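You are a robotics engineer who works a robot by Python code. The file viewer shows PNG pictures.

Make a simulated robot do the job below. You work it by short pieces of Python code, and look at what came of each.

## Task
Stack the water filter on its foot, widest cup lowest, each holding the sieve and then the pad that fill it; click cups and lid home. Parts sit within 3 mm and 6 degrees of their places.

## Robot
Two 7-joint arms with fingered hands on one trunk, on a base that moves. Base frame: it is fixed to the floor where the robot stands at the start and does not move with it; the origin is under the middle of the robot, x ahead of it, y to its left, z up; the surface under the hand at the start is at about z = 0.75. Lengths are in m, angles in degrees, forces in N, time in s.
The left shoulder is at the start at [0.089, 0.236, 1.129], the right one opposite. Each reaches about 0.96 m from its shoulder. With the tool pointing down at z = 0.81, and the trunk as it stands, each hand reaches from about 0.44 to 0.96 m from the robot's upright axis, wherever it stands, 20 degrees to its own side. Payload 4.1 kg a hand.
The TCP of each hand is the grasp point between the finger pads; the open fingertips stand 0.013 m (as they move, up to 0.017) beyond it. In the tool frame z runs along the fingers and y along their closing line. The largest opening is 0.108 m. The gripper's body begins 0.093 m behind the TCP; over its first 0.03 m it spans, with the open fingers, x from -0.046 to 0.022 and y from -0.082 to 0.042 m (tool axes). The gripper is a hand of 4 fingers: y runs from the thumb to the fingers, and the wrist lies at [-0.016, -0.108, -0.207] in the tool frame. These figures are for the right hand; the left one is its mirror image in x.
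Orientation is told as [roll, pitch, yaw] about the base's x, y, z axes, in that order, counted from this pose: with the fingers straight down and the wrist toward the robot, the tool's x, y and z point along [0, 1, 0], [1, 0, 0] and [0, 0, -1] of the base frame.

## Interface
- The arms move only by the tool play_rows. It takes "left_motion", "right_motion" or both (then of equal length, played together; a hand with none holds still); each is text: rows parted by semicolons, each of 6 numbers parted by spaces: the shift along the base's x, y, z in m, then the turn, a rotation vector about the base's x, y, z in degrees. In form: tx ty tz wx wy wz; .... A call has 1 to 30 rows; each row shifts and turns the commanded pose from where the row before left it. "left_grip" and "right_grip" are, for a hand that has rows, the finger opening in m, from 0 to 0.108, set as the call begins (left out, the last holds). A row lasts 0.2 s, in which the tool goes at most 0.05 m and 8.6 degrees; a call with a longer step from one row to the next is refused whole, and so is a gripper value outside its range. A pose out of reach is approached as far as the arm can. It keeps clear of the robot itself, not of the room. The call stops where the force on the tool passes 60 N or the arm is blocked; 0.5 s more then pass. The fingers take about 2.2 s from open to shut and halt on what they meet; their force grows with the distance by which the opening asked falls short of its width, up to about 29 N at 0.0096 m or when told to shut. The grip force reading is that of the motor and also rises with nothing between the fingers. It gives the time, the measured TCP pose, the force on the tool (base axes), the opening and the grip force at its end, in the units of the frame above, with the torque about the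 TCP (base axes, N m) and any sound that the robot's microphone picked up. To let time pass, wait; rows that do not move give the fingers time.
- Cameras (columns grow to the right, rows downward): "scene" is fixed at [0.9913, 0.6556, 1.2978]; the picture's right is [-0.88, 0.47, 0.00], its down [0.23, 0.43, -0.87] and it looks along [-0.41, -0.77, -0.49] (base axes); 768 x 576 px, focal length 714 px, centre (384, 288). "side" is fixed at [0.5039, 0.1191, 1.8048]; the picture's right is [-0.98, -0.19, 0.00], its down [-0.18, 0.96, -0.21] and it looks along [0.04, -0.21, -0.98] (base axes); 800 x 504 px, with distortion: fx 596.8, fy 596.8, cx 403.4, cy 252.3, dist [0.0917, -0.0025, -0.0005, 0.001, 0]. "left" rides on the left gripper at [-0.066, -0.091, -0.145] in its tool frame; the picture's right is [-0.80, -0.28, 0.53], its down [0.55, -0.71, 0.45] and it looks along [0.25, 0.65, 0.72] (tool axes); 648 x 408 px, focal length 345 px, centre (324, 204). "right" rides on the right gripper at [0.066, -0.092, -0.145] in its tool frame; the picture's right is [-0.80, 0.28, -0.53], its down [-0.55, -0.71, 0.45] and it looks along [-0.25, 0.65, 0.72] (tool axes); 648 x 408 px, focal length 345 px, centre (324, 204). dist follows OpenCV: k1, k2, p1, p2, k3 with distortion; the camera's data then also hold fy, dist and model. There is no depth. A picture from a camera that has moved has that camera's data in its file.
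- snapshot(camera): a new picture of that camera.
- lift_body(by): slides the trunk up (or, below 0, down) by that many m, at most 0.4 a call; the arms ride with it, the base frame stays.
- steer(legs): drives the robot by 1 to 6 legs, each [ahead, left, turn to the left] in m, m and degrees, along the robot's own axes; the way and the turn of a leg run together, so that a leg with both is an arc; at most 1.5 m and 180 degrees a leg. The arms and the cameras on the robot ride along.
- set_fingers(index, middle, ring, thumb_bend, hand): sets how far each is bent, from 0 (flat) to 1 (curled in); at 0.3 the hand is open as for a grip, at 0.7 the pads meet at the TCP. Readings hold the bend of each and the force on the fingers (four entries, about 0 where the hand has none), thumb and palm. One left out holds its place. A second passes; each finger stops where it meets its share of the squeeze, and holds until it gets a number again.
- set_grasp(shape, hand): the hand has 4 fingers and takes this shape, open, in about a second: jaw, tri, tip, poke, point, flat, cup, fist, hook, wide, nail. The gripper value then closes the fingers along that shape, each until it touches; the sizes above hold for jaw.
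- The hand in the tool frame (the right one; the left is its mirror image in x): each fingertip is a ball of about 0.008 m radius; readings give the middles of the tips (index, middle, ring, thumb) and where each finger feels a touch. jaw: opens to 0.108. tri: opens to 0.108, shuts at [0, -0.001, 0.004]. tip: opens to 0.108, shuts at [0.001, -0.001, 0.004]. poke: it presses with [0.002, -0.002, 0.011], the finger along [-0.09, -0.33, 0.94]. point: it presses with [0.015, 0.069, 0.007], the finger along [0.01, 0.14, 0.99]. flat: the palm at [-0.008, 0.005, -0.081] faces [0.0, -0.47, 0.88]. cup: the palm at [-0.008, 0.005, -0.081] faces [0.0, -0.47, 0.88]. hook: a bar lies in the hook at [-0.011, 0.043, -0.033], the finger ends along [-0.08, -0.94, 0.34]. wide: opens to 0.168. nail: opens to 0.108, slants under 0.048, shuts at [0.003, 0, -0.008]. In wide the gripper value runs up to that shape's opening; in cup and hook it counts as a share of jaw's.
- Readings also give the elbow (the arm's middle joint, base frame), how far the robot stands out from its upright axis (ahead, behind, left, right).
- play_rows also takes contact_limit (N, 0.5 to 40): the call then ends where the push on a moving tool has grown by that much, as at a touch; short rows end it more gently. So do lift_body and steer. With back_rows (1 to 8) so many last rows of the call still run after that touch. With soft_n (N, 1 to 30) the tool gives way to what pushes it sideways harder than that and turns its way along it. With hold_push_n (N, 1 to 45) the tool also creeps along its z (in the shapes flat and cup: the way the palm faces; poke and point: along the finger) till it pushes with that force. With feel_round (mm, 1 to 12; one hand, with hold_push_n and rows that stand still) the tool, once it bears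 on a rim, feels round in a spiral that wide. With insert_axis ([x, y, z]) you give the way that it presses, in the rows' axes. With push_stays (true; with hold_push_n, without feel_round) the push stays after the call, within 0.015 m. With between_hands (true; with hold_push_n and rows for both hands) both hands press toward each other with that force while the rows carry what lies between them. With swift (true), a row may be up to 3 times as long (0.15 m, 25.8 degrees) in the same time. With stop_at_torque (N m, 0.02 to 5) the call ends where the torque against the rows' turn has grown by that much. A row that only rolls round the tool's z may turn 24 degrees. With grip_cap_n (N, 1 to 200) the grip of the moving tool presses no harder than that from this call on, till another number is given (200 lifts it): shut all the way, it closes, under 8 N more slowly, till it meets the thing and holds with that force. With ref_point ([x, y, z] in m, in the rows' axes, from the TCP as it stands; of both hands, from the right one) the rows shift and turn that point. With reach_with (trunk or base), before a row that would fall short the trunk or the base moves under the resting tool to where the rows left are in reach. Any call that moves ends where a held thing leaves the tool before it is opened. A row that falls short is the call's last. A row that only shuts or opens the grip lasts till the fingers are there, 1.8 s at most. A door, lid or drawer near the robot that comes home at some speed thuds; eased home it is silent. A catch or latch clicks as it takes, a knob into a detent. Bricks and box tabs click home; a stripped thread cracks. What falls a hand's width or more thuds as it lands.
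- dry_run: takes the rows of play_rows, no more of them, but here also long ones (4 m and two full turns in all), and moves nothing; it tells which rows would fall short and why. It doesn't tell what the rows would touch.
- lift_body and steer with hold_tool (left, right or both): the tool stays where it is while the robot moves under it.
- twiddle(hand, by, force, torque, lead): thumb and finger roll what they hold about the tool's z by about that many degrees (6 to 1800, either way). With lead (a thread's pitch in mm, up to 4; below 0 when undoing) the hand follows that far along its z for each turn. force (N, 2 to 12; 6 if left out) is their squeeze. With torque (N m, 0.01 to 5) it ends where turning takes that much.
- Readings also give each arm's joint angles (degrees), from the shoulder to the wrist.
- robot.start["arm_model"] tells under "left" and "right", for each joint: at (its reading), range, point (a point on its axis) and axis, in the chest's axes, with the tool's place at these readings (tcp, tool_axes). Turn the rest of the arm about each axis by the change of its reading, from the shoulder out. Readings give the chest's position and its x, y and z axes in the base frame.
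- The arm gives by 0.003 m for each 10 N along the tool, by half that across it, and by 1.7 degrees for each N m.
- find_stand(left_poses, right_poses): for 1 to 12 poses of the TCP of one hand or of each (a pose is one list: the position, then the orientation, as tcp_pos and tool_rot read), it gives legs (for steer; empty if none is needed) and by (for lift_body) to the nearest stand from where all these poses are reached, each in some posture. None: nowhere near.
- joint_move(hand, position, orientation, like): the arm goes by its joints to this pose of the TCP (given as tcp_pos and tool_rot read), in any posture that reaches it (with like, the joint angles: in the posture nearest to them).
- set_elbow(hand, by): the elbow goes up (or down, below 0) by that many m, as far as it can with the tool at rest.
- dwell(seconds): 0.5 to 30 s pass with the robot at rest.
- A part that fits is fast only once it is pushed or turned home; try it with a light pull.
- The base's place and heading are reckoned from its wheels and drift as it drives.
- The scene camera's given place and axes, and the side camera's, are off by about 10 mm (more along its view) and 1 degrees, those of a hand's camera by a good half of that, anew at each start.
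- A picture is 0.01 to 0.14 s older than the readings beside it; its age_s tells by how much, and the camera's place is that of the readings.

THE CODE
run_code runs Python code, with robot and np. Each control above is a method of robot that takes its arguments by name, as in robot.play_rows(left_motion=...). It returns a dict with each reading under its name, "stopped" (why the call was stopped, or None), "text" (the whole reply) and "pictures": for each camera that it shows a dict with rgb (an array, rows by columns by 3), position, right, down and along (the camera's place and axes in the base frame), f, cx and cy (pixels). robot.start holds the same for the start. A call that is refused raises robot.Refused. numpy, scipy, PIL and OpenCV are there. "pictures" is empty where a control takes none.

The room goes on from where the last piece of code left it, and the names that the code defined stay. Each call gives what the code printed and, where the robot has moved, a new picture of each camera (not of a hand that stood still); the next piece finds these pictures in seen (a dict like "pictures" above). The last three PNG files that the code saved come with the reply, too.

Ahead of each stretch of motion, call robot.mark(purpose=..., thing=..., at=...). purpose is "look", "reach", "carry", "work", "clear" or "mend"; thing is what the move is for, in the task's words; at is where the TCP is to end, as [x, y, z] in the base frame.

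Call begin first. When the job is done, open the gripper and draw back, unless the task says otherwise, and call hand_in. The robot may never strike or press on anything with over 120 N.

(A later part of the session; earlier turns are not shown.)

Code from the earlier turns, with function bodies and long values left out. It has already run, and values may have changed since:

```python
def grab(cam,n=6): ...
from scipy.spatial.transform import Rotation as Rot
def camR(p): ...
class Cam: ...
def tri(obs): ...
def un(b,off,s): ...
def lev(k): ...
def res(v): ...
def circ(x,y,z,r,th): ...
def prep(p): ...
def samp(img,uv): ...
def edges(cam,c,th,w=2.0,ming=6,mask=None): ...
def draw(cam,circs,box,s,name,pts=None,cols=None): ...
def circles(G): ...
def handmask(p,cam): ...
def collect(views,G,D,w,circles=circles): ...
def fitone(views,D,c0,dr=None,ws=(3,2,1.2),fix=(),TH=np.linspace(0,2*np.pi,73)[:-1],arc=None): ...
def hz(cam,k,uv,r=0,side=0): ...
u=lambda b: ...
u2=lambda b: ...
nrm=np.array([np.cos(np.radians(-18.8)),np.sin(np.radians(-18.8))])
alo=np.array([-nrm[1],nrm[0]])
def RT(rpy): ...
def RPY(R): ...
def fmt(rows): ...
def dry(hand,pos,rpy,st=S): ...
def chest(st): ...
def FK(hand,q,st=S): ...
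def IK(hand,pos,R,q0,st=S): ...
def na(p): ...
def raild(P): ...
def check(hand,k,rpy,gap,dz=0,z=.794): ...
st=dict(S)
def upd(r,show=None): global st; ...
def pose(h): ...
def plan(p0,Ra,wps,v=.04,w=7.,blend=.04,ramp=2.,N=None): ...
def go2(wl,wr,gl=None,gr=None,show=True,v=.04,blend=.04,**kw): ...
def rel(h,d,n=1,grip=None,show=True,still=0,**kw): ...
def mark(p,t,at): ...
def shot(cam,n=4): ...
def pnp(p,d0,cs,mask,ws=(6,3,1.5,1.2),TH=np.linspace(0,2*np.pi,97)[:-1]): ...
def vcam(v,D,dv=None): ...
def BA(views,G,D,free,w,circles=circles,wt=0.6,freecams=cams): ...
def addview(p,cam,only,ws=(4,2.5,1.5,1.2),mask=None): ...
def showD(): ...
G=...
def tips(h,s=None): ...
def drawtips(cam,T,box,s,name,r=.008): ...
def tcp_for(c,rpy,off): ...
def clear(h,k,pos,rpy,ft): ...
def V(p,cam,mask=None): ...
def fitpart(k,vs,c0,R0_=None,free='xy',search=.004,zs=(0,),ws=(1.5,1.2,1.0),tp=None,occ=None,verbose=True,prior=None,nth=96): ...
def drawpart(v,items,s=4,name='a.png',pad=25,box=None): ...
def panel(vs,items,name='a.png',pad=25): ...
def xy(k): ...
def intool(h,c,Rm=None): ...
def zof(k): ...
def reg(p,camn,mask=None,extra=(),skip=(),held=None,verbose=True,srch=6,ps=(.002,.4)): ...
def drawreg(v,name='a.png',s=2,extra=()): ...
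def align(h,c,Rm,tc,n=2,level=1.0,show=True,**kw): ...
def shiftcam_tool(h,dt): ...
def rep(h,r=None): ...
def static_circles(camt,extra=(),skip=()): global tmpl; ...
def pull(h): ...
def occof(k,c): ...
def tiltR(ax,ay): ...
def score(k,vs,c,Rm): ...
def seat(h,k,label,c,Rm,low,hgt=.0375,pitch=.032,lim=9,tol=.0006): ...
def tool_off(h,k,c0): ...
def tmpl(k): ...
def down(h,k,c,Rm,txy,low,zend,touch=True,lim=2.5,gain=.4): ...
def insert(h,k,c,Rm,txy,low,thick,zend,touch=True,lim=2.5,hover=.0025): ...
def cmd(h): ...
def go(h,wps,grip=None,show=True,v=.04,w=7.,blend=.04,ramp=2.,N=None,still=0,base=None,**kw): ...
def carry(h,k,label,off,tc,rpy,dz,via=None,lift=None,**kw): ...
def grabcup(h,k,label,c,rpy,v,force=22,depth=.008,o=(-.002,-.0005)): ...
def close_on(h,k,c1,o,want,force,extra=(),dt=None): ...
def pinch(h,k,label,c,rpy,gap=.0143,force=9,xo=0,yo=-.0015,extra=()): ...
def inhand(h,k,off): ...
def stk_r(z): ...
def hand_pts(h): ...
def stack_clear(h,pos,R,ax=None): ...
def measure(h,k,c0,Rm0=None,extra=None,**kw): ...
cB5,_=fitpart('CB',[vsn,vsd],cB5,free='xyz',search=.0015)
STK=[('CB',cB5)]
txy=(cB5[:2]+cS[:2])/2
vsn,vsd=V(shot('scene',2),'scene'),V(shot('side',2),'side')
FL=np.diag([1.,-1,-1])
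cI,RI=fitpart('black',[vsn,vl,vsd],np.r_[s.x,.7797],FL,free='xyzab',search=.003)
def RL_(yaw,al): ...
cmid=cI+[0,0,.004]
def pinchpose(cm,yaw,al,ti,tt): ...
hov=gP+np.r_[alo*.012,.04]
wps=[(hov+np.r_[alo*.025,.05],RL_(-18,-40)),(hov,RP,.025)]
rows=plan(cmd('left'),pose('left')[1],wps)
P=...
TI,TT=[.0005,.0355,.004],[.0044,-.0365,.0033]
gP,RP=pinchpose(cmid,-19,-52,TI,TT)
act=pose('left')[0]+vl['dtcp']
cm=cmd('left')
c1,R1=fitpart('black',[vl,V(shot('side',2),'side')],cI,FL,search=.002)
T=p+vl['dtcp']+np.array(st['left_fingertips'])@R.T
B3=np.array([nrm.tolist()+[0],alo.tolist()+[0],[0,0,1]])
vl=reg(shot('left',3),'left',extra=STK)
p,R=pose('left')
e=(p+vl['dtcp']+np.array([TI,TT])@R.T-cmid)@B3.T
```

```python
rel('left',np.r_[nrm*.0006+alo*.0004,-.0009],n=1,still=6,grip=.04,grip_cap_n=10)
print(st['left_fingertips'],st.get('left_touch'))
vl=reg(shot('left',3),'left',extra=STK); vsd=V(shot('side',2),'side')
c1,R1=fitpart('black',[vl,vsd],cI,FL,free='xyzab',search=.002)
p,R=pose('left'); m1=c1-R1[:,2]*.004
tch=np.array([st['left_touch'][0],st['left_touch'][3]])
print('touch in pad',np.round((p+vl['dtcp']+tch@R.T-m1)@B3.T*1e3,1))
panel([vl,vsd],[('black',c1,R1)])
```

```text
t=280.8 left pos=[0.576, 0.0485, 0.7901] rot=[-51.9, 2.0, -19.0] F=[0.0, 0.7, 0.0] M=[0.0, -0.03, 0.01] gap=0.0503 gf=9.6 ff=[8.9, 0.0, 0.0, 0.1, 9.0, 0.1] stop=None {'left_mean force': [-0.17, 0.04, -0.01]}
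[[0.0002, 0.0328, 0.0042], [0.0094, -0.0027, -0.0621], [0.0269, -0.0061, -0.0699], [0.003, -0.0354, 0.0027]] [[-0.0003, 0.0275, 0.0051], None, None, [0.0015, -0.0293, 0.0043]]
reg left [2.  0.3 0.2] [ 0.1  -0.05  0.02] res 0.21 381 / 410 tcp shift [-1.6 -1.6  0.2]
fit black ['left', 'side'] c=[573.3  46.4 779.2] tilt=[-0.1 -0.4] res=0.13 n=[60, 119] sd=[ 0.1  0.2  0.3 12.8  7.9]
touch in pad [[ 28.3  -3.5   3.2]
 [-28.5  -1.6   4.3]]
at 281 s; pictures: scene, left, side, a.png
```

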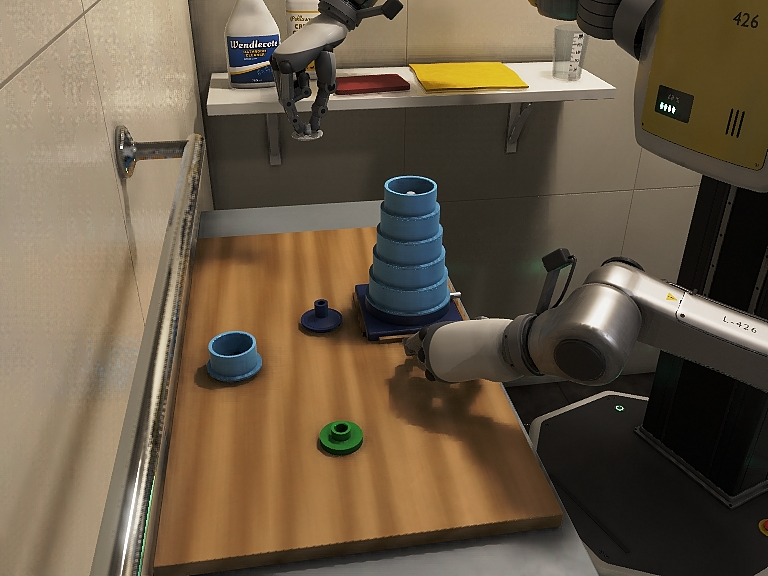

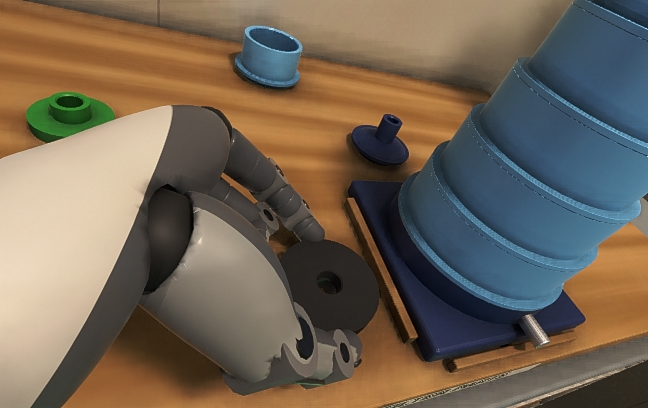

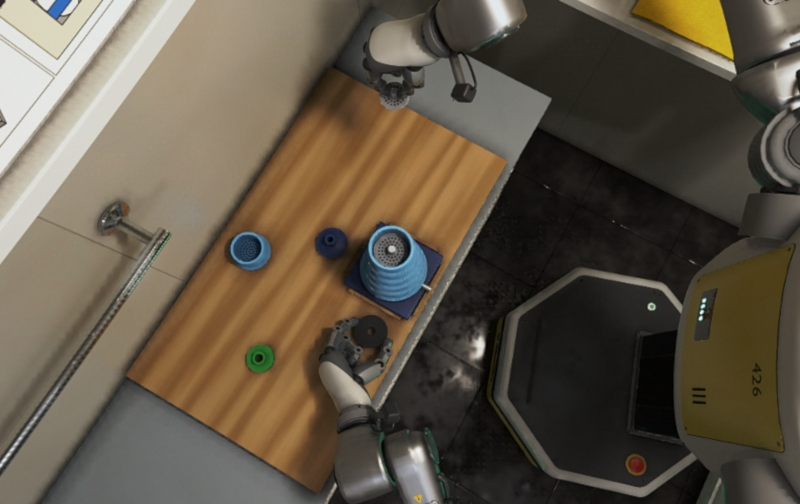

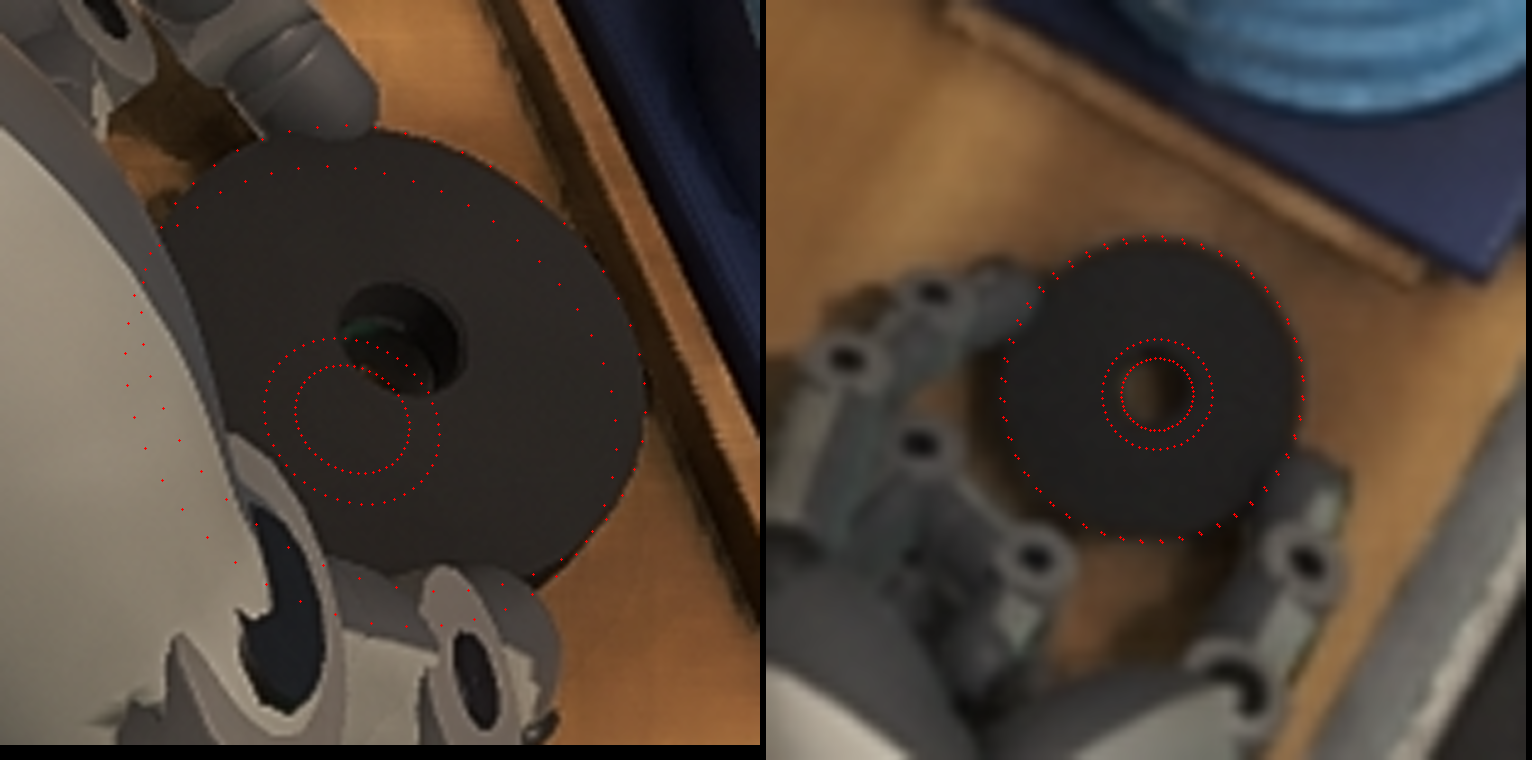

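```python
p,R=pose('left'); pa=p+vl['dtcp']
oI=R.T@(cI*[0,0,1]+c1*[1,1,0]-pa); RIt=R.T@FL
TI,TT=st['left_fingertips'][0],st['left_fingertips'][3]
gQ,RQ=pinchpose(np.array([.66,.15,.80]),-85,71,TI,TT)
def padlow(P,R):
    th=np.linspace(0,6.283,120); L=np.concatenate([circ(0,0,dz,r,th) for dz,r in[(0,.028),(-.008,.028),(.01,.0104)]])
    W=P+R@oI+L@(R@RIt).T; return W[W[:,2].argmin()]
gQ[2]+=.7697-padlow(gQ,RQ)[2]; print('put',gQ,'hub dir',(RQ@RIt)[:,2],'incl',np.degrees(np.arccos((RQ@RIt)[2,2])),padlow(gQ,RQ))
wps=[(cmd('left')+np.r_[alo*.008,.03],RL_(-21,-47),.015),([.62,.105,.835],RL_(-52,10),.025),(gQ+[-.003,0,.022],RL_(-80,62),.02),(gQ+[0,0,.008],RQ,.01)]
rows=plan(cmd('left'),pose('left')[1],wps,w=6.5,blend=.02); P,R=cmd('left').copy(),pose('left')[1]; q=st['left_joint angles']
for r in rows:
    P=P+r[:3]; R=Rot.from_rotvec(np.radians(r[3:])).as_matrix()@R; q,e=IK('left',P,R,q,st); cp=P+R@[-.066,-.091,-.145]
    print(np.round(P,3),'stack',np.round(stack_clear('left',P,R).min()*1e3),'padlow',np.round((padlow(P,R)[2]-.7697)*1e3),'cam n,z',np.round(na(cp[None])[0,[0,2]],3),np.round(q))
print(len(rows),robot.dry_run(left_motion=fmt(rows))['text'][:300])
```

```text
put [0.65634631 0.14835877 0.79249658] hub dir [0.83659626 0.06322184 0.54415963] incl 57.03274582700853 [0.67402501 0.15109119 0.7697    ]
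[0.576 0.049 0.792] stack 60.0 padlow 2.0 cam n,z [0.443 0.937] [ 31.  46. -45. 114.  66. -40.  53.]
[0.577 0.052 0.803] stack 67.0 padlow 12.0 cam n,z [0.442 0.949] [ 32.  47. -44. 115.  66. -41.  53.]
[0.581 0.058 0.816] stack 78.0 padlow 25.0 cam n,z [0.443 0.963] [ 34.  48. -44. 116.  66. -43.  52.]
[0.584 0.062 0.819] stack 80.0 padlow 27.0 cam n,z [0.442 0.969] [ 36.  49. -46. 116.  65. -45.  50.]
[0.587 0.066 0.822] stack 82.0 padlow 29.0 cam n,z [0.442 0.974] [ 39.  49. -47. 117.  64. -47.  47.]
[0.591 0.07  0.824] stack 84.0 padlow 31.0 cam n,z [0.442 0.977] [ 41.  50. -49. 117.  63. -49.  45.]
[0.595 0.075 0.825] stack 87.0 padlow 32.0 cam n,z [0.441 0.978] [ 43.  50. -50. 117.  61. -51.  42.]
[0.599 0.08  0.827] stack 89.0 padlow 32.0 cam n,z [0.439 0.979] [ 45.  51. -52. 118.  59. -53.  39.]
[0.603 0.085 0.828] stack 91.0 padlow 32.0 cam n,z [0.438 0.978] [ 47.  51. -54. 118.  57. -55.  36.]
[0.607 0.09  0.83 ] stack 93.0 padlow 32.0 cam n,z [0.436 0.977] [ 49.  51. -55. 118.  55. -57.  33.]
[0.611 0.095 0.831] stack 95.0 padlow 33.0 cam n,z [0.433 0.974] [ 51.  51. -57. 119.  53. -59.  31.]
[0.615 0.1   0.832] stack 97.0 padlow 33.0 cam n,z [0.431 0.97 ] [ 53.  51. -59. 119.  50. -61.  28.]
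[0.619 0.105 0.832] stack 94.0 padlow 32.0 cam n,z [0.428 0.964] [ 54.  51. -61. 120.  47. -62.  25.]
[0.623 0.109 0.831] stack 93.0 padlow 31.0 cam n,z [0.42  0.953] [ 53.  52. -62. 121.  42. -61.  23.]
[0.627 0.114 0.83 ] stack 92.0 padlow 30.0 cam n,z [0.412 0.939] [ 52.  52. -63. 122.  36. -60.  21.]
[0.631 0.119 0.828] stack 91.0 padlow 28.0 cam n,z [0.405 0.925] [ 50.  53. -64. 122.  30. -58.  18.]
[0.634 0.123 0.826] stack 91.0 padlow 27.0 cam n,z [0.399 0.909] [ 48.  53. -65. 122.  23. -56.  16.]
[0.638 0.128 0.824] stack 92.0 padlow 25.0 cam n,z [0.394 0.893] [ 46.  53. -66. 122.  17. -54.  13.]
[0.641 0.133 0.822] stack 93.0 padlow 24.0 cam n,z [0.39  0.877] [ 44.  54. -67. 122.  11. -51.  11.]
[0.645 0.137 0.82 ] stack 95.0 padlow 22.0 cam n,z [0.388 0.86 ] [ 42.  54. -67. 120.   4. -47.   8.]
[0.648 0.141 0.817] stack 96.0 padlow 21.0 cam n,z [0.386 0.844] [ 40.  54. -67. 119.  -3. -43.   6.]
[0.65  0.144 0.815] stack 97.0 padlow 20.0 cam n,z [0.386 0.829] [ 37.  54. -66. 117. -10. -39.   4.]
[0.654 0.148 0.809] stack 102.0 padlow 15.0 cam n,z [0.389 0.807] [ 32.  53. -62. 113. -18. -32.   4.]
[0.656 0.148 0.803] stack 102.0 padlow 10.0 cam n,z [0.391 0.788] [ 27.  50. -57. 110. -25. -25.   4.]
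[0.656 0.148 0.8  ] stack 101.0 padlow 8.0 cam n,z [0.392 0.781] [ 25.  49. -55. 108. -27. -22.   3.]
25 every row is in reach
left fingertips at the last pose, as now bent (base frame): [[0.663, 0.117, 0.801], [0.601, 0.148, 0.83], [0.599, 0.152, 0.848], [0.657, 0.183, 0.801]]
at 281 s; pictures: scene, side
```

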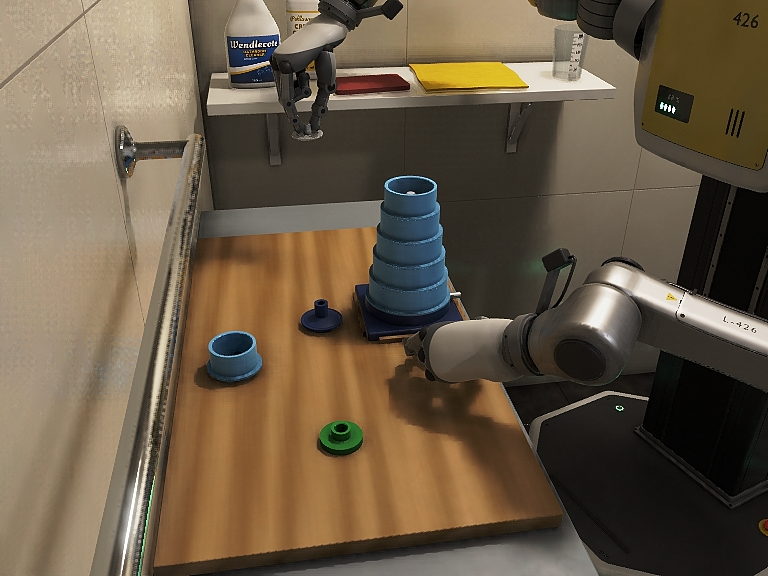

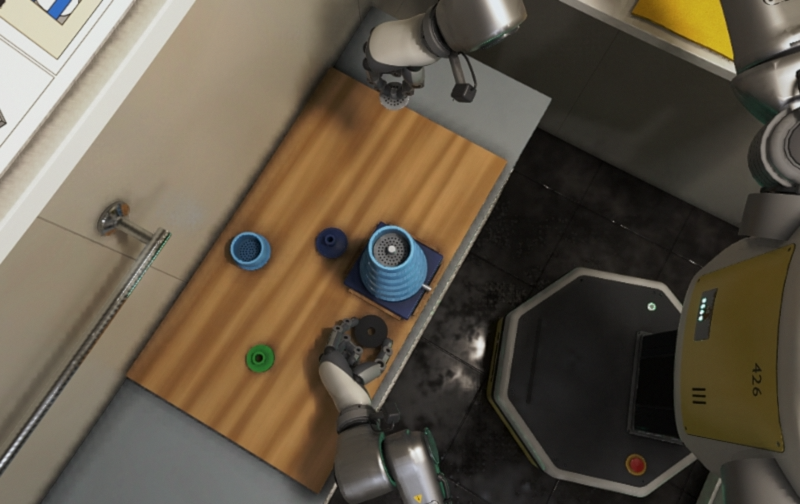

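```python
mark('mend','black pad',gQ)
r=upd(robot.play_rows(left_motion=fmt(rows)),'left')
print(st['left_fingertips'],st.get('left_touch'),st['left_joint angles'])
p,R=pose('left')
vsn,vsd=V(shot('scene',2),'scene'),V(shot('side',2),'side'); vl=V(shot('left',3),'left')
c1,R1=fitpart('black',[vsn,vsd,vl],p+R@oI,R@RIt,free='xyzab',search=.003,zs=(-.002,0,.002))
print('pred',p+R@oI,(R@RIt)[:,2],R1[:,2]); panel([vsn,vsd,vl],[('black',c1,R1)])
```

```text
t=287.0 left pos=[0.6589, 0.1466, 0.8004] rot=[71.1, -2.7, -85.1] F=[-0.2, 0.0, 0.1] M=[-0.03, -0.03, 0.02] gap=0.0497 gf=9.9 ff=[8.8, 0.1, 0.1, 0.0, 8.7, 0.0] stop=None 
[[-0.0001, 0.0314, 0.0038], [0.0101, -0.0037, -0.0634], [0.0275, -0.0056, -0.071], [0.003, -0.0354, 0.0027]] [[-0.0001, 0.0258, 0.005], None, None, [0.0017, -0.0294, 0.0042]] [25.1, 49.2, -55.6, 108.8, -28.6, -22.4, 4.8]
fit black ['scene', 'side', 'left'] c=[667.1 150.1 802.9] tilt=[48.3  3.5] res=0.22 n=[318, 266, 55] sd=[0.1 0.1 0.1 7.3 4.5]
pred [0.6681162  0.14814935 0.8054561 ] [0.83588402 0.06240635 0.545347  ] [0.8435502  0.06176449 0.53348684]
at 287 s; pictures: scene, left, side
```

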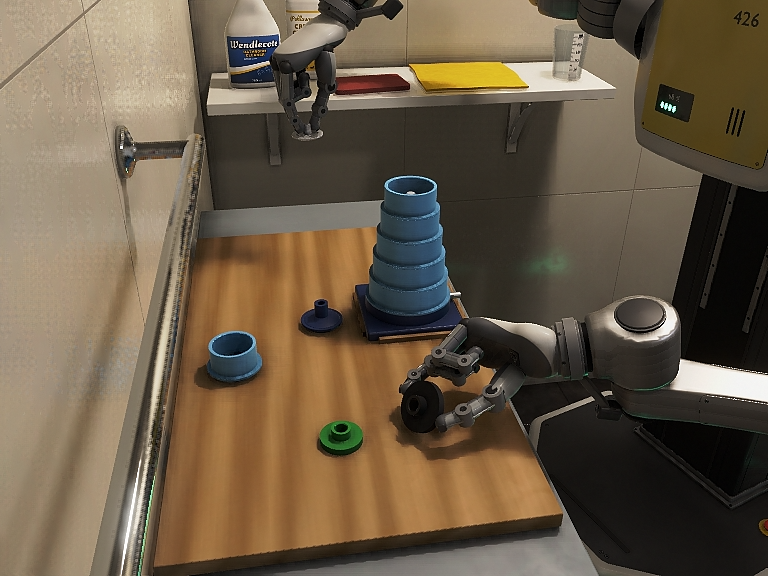

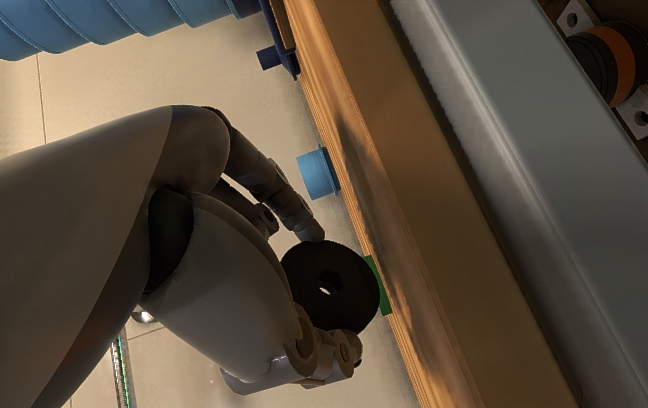

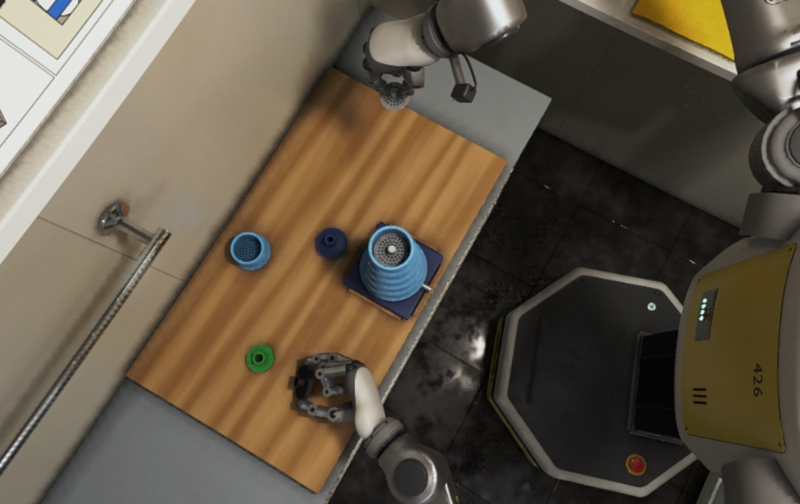

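```python
r=upd(robot.play_rows(left_motion=fmt([[0,0,-.0015,0,0,0]]*6),contact_limit=1.5),'left')
p,R=pose('left')
vsn,vsd=V(shot('scene',2),'scene'),V(shot('side',2),'side')
c2,R2=fitpart('black',[vsn,vsd],c1-[0,0,.005],R1,free='xyzab',search=.002,zs=(-.002,-.001,0,.001,.002))
inc=np.arccos(R2[2,2]); low=c2[2]-.008*np.cos(inc)-.028*np.sin(inc)-.7697
print('incl',np.degrees(inc),'low edge above board',low*1e3,st['left_finger forces'])
assert low<.0015 and np.degrees(inc)<68
rel('left',[0,0,0],n=1,still=3,grip=.078)
```

```text
t=288.8 left pos=[0.6549, 0.1484, 0.7935] rot=[71.1, -2.7, -85.1] F=[-0.2, -0.1, -0.5] M=[0.02, -0.01, 0.0] gap=0.0497 gf=9.9 ff=[8.7, 0.0, 0.0, 0.0, 8.7, 0.1] stop=stopped in row 6 (left hand): the force on the tool changed by as much as w 
fit black ['scene', 'side'] c=[665.9 150.1 796.9] tilt=[46.   3.5] res=0.21 n=[311, 236] sd=[0.1 0.1 0.1 9.  5.1]
incl 53.667251180266824 low edge above board -0.06498054430648104 [8.7, 0.0, 0.0, 0.0, 8.7, 0.1]
t=291.1 left pos=[0.6578, 0.1481, 0.7942] rot=[71.1, -2.7, -85.1] F=[0.5, 1.6, -0.1] M=[-0.01, -0.04, 0.0] gap=0.0811 gf=0.0 ff=[0.1, 0.1, 0.0, 0.0, 0.0, 0.0] stop=None {'left_mean force': [0.09, 0.02, -0.07]}
at 291 s; pictures: scene, left, side
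```

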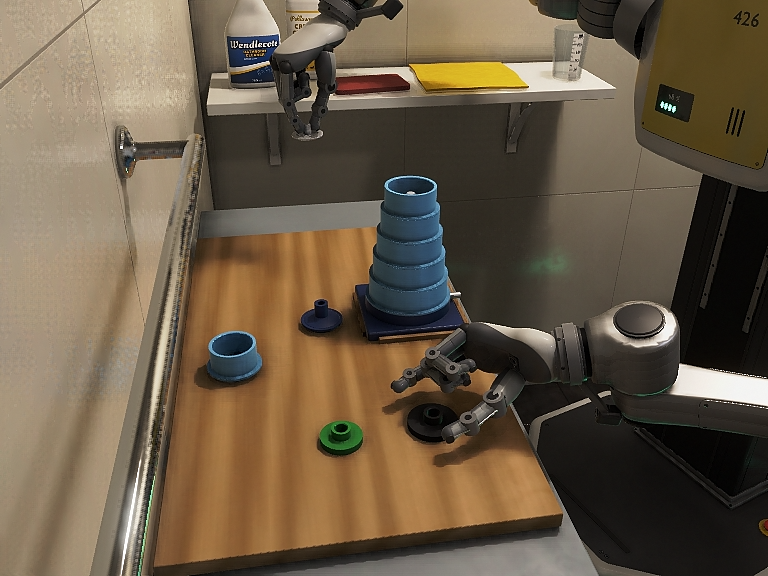

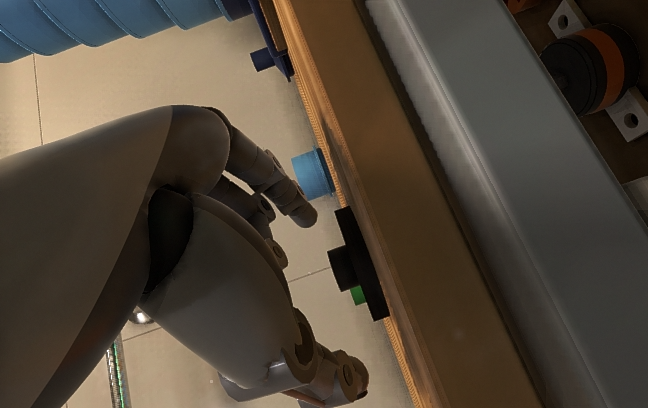

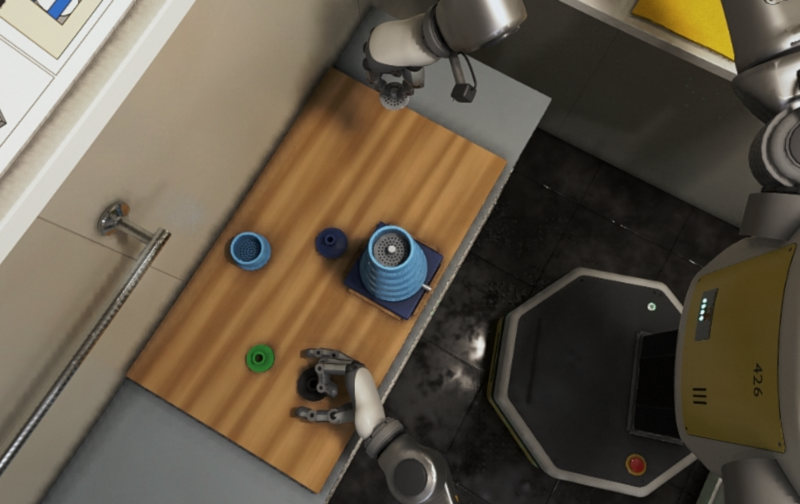

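```python
vsn,vsd=V(shot('scene',2),'scene'),V(shot('side',2),'side')
cK,_=fitpart('black',[vsn],np.array([.646,.149,G['zp']]),search=.008)
cK,_=fitpart('black',[vsn,vsd],cK,search=.001)
rpy=[0,0,-25]
g=tcp_for(cK,rpy,[.0005,-.0012,.0138])
mark('mend','black pad',g)
wps=[(cmd('left')+[-.002,0,.04],RL_(-81,60),.02),(g+[0,0,.055],RL_(-45,20)),(g+[0,0,.04],rpy,.02)]
go('left',wps,grip=.034,w=8,blend=.015)
vsn=V(shot('scene',2),'scene'); cK,_=fitpart('black',[vsn],cK,search=.002)
G['xblack'],G['yblack']=cK[:2]
v=reg(shot('left',3),'left',extra=STK,skip=['black']); c1,_=fitpart('black',[v],cK,search=.004)
p,R=pose('left'); print(R.T@(c1-p-v['dtcp'])*1e3, st['left_fingertips'],v['dtcp'])
```

```text
fit black ['scene'] c=[649.5 150.7 777.7] tilt=[0. 0.] res=0.20 n=[296] sd=[0.1 0.1]
fit black ['scene', 'side'] c=[649.5 150.5 777.7] tilt=[0. 0.] res=0.22 n=[295, 241] sd=[0.1 0.1]
t=294.6 left pos=[0.6505, 0.1488, 0.8317] rot=[0.0, 0.3, -24.7] F=[-0.6, -0.2, 0.7] M=[0.02, -0.01, -0.01] gap=0.0354 gf=0.0 ff=[0.0, 0.0, 0.0, 0.0, 0.1, 0.1] stop=None 
fit black ['scene'] c=[649.5 150.5 777.7] tilt=[0. 0.] res=0.12 n=[319] sd=[0.1 0.1]
reg left [ 0.4  0.3 -0.5] [-0.08 -0.08 -0.04] res 0.13 153 / 163 tcp shift [-0.7 -0.3 -0. ]
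fit black ['left'] c=[649.5 150.7 777.7] tilt=[0. 0.] res=0.23 n=[265] sd=[0. 0.]
[ 1.89781286 -0.93145331 53.996785  ] [[-0.0016, 0.0249, 0.0041], [0.0086, -0.0035, -0.0518], [0.027, -0.0066, -0.06], [0.0024, -0.0263, 0.003]] [-7.26318051e-04 -3.01083842e-04 -4.42355360e-05]
at 295 s; pictures: scene, left, side
```

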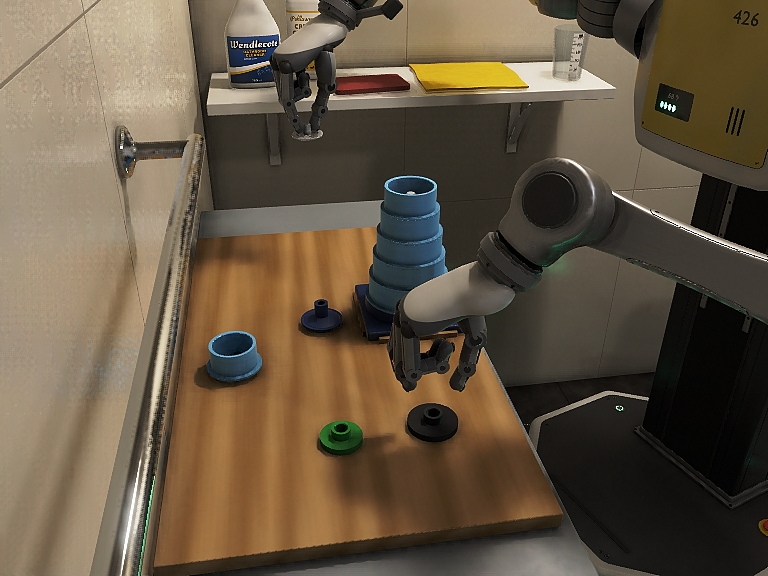

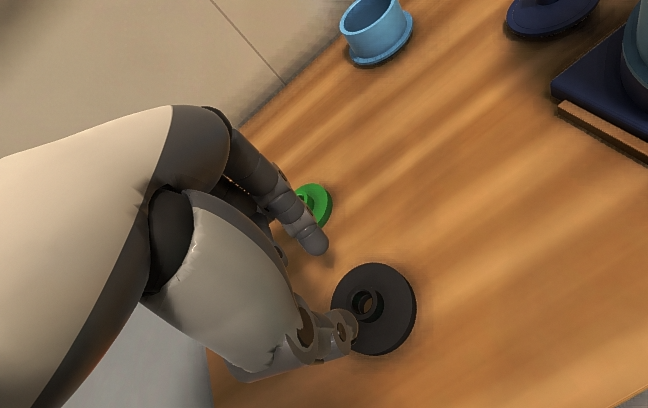

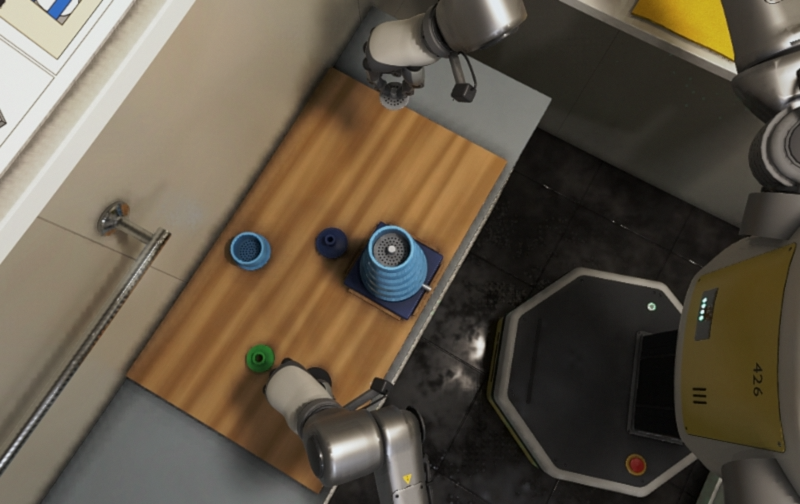

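```python
def descend(h,k,c,rpy,want,dt):
    g=tcp_for(c,rpy,want); act=pose(h)[0]+dt; cm=cmd(h); print('  actual-cmd',np.round((act-cm)*1e3,1))
    go(h,[(g+[0,0,.005],rpy,.016),(g,rpy,.005)],blend=.002,ramp=1.5,base=cm+.35*(act-cm))
    return where(h,k,c)
def where(h,k,c):
    v=reg(shot(h,3),h,extra=STK,skip=[k]); c1,_=fitpart(k,[v],c,search=.003)
    p,R=pose(h); dt=v.get('dtcp',np.zeros(3)); o=R.T@(c1-p-dt)
    print('  in tool',np.round(o*1e3,1),'actual-cmd in tool',np.round(R.T@(p+dt-cmd(h))*1e3,1),st[h+'_fingertips'],st[h+'_finger forces']); return o,c1,dt
want=np.array([.0003,-.0012,.0138])
o,c1,dt=descend('left','black',cK,rpy,want,v['dtcp'])
def shut(h,k,c1,force):
    rel(h,[0,0,0],n=1,still=7,grip=0.0,grip_cap_n=force); print('  ',st.get(h+'_touch'))
    o,c2,dt=where(h,k,c1); return o
if abs(o[0]-want[0])<.0011 and o[2]<.0152:
    offL=shut('left','black',c1,9)
```

```text
actual-cmd [-1.1 -0.6  0.5]
t=296.1 left pos=[0.6516, 0.1501, 0.7918] rot=[0.1, -0.2, -25.3] F=[-0.4, -0.5, 0.1] M=[-0.03, 0.0, 0.03] gap=0.0354 gf=0.1 ff=[0.1, 0.0, 0.0, 0.0, 0.0, 0.0] stop=None 
reg: too few
fit black ['left'] c=[650.1 151.3 777.7] tilt=[0. 0.] res=0.21 n=[234] sd=[0. 0.]
  in tool [ 0.4 -2.  14.1] actual-cmd in tool [ 0.5  0.6 -0.5] [[-0.0016, 0.0249, 0.0041], [0.0086, -0.0035, -0.0518], [0.027, -0.0066, -0.06], [0.0024, -0.0263, 0.003]] [0.1, 0.0, 0.0, 0.0, 0.0, 0.0]
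t=299.2 left pos=[0.6515, 0.1501, 0.7918] rot=[0.0, -0.2, -25.3] F=[0.2, -0.6, -0.1] M=[0.0, -0.02, 0.01] gap=0.0172 gf=9.4 ff=[7.0, 0.1, 0.0, 0.0, 6.9, 0.0] stop=None {'left_mean force': [-0.07, 0.09, -0.03]}
   [[-0.0004, 0.0096, 0.0038], None, None, [-0.001, -0.0102, 0.0039]]
reg: too few
fit black ['left'] c=[651.  150.5 777.7] tilt=[0. 0.] res=0.21 n=[212] sd=[0. 0.]
  in tool [ 0.1 -0.6 14.1] actual-cmd in tool [ 0.5  0.9 -0.9] [[-0.0014, 0.0151, 0.004], [0.0091, -0.0027, -0.0639], [0.0268, -0.005, -0.0706], [0.0006, -0.016, 0.0022]] [7.0, 0.1, 0.0, 0.0, 6.9, 0.0]
at 299 s; pictures: scene, left, side
```

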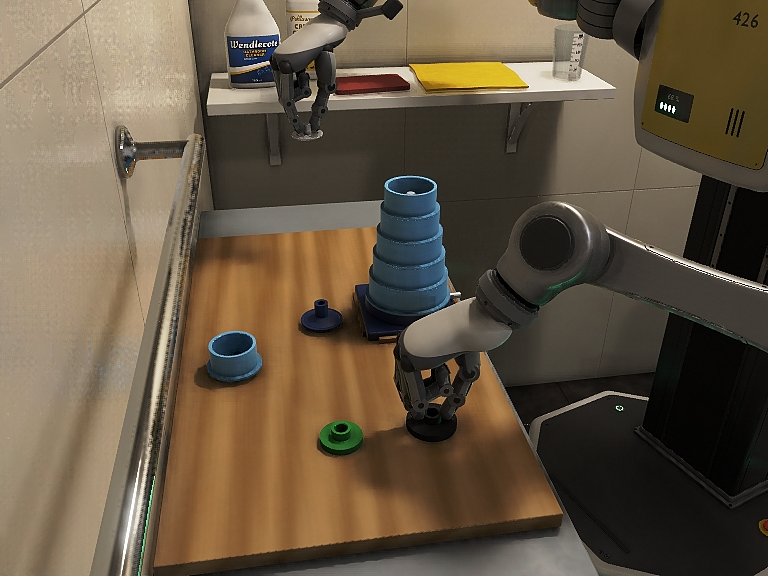

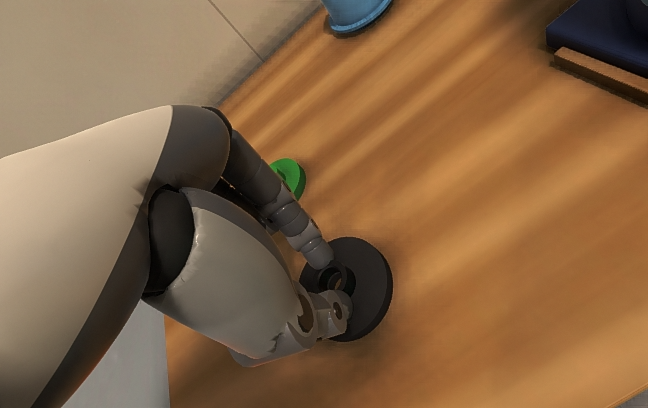

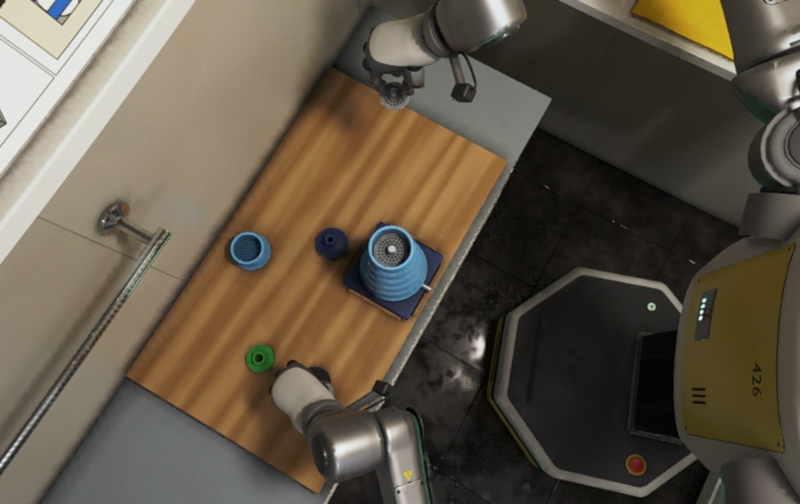

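```python
rpy=[0,0,-15]
tc=np.r_[txy,cB5[2]+.017]
carry('left','black','black pad',offL,tc,rpy,.027,lift=np.array([0,0,.04]),via=[([.603,.06,1.005],[0,0,-20],.03)],v=.03)
c,Rm,vs=measure('left','black',tc,search=.004,items=[('CB',cB5,None)])
print((c-tc)*1e3, st['left_finger forces'])
```

```text
t=303.6 left pos=[0.5582, -0.066, 0.9901] rot=[-0.1, -0.2, -14.8] F=[-0.3, 0.0, 0.1] M=[0.0, -0.01, 0.03] gap=0.0174 gf=8.4 ff=[7.5, 0.0, 0.0, 0.1, 7.1, 0.0] stop=None 
reg left [ 1.7 -0.1 -1.1] [ 0.01  0.2  -0.05] res 0.16 132 / 180 tcp shift [-1.3 -0.9  0.3]
fit black ['scene', 'left'] c=[556.5 -66.9 975.9] tilt=[-3.7 -0.6] res=0.21 n=[258, 184] sd=[0.1 0.  0.1 4.2 3.9]
[ 0.25870406 -0.10655939  1.03635112] [7.5, 0.0, 0.0, 0.1, 7.1, 0.0]
at 304 s; pictures: scene, left, side, a.png
```

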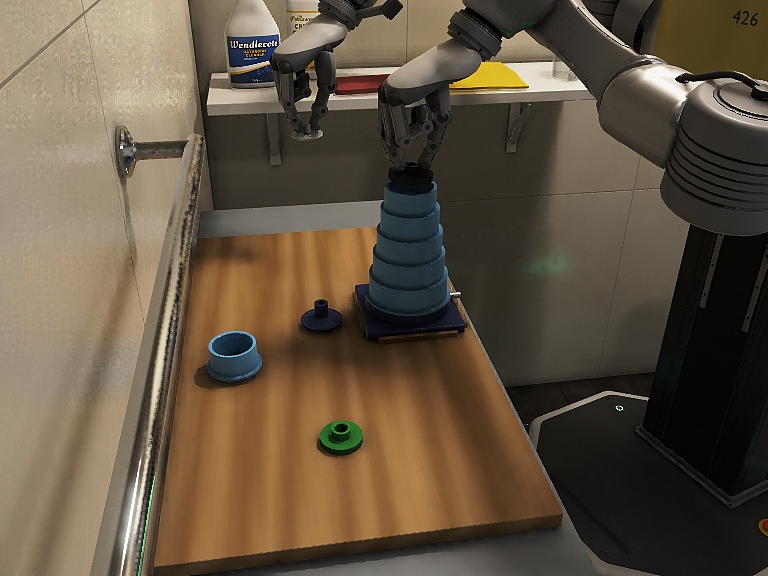

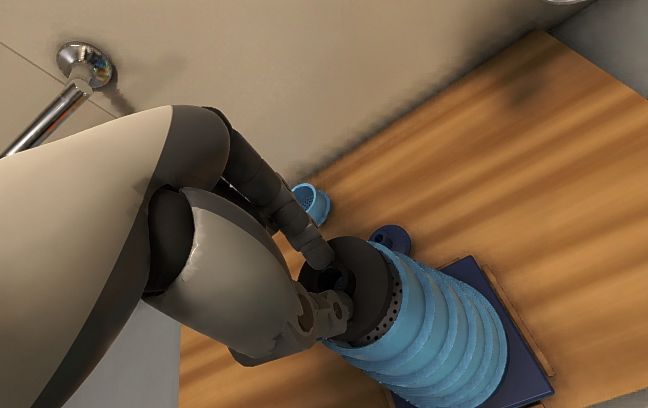

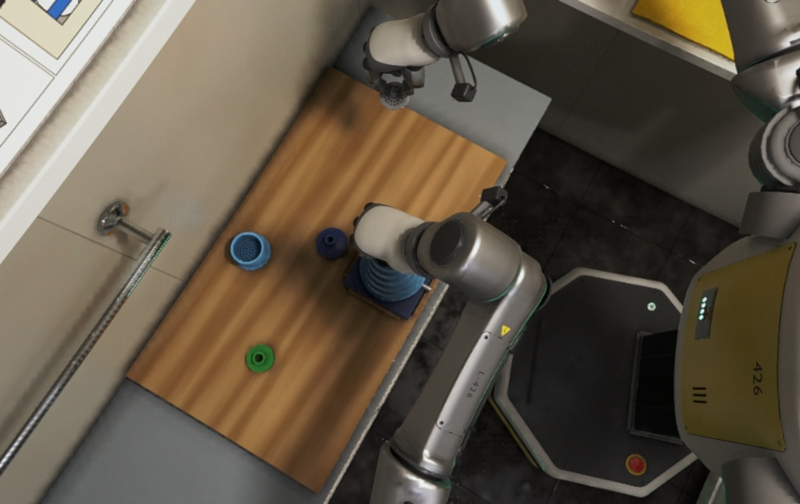

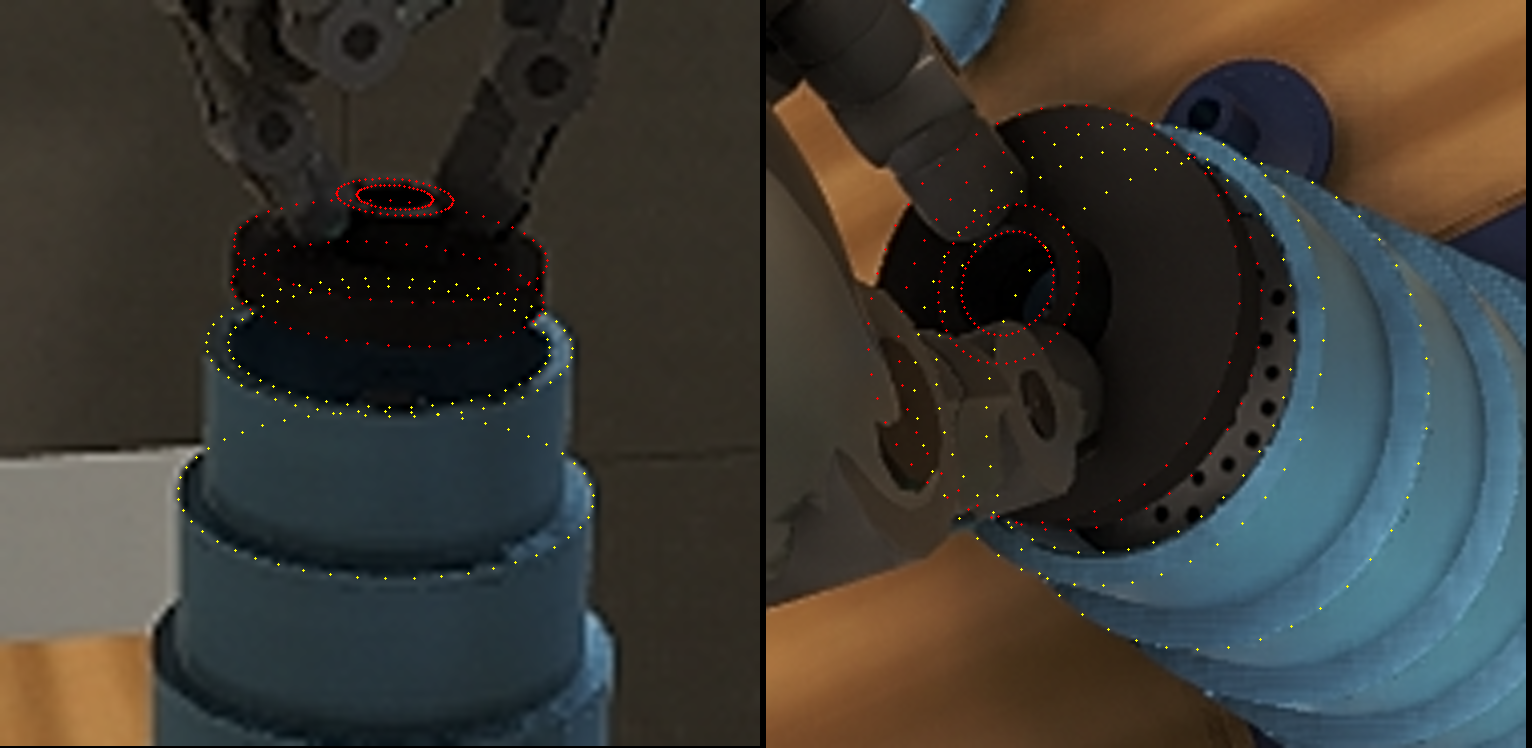

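```python
c,Rm,ok=insert('left','black',c,Rm,txy,STK[-1],.008,cB5[2]-.0105,touch=False,lim=2.5)
print(ok,st['left_finger forces'])
```

```text
t=304.9 left pos=[0.5575, -0.0655, 0.9821] rot=[-1.1, 2.8, -14.9] F=[-0.4, 0.2, -2.2] M=[-0.02, -0.01, 0.02] gap=0.0175 gf=9.2 ff=[8.0, 0.1, 0.1, 0.0, 7.3, 0.1] stop=None 
reg left [ 1.5 -0.1  0. ] [-0.1   0.14  0.05] res 0.18 131 / 149 tcp shift [-0.3 -1.  -0.5]
fit black ['scene', 'left'] c=[556.4 -66.5 968.1] tilt=[-0.8 -0.5] res=0.13 n=[252, 174] sd=[0.1 0.1 0.1 4.5 4.1]
  err [0.2 0.4] above 2.2
t=306.4 left pos=[0.5581, -0.0661, 0.9599] rot=[-1.1, 2.8, -15.0] F=[0.4, 0.5, -0.1] M=[-0.01, 0.01, -0.01] gap=0.0175 gf=8.7 ff=[7.5, 0.0, 0.1, 0.0, 7.0, 0.0] stop=None 
reg left [ 1.8  0.2 -0.8] [0.09 0.18 0.21] res 0.19 135 / 169 tcp shift [-1.6 -0.7 -0.3]
fit black ['scene', 'left'] c=[556.2 -67.2 946.9] tilt=[-0.8  0.1] res=0.14 n=[176, 108] sd=[0.1 0.1 0.1 6.4 5.4]
  err [ -0.   -0.4 -11. ] to go -0.5 [[-0.0013, 0.0142, 0.0036], [0.0091, -0.0027, -0.0639], [0.0268, -0.005, -0.0706], [0.0006, -0.016, 0.0022]] [[-0.0002, 0.0098, 0.004], None, None, [-0.0015, -0.011, 0.0054]]
True [7.5, 0.0, 0.1, 0.0, 7.0, 0.0]
at 306 s; pictures: scene, left, side, a.png
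```

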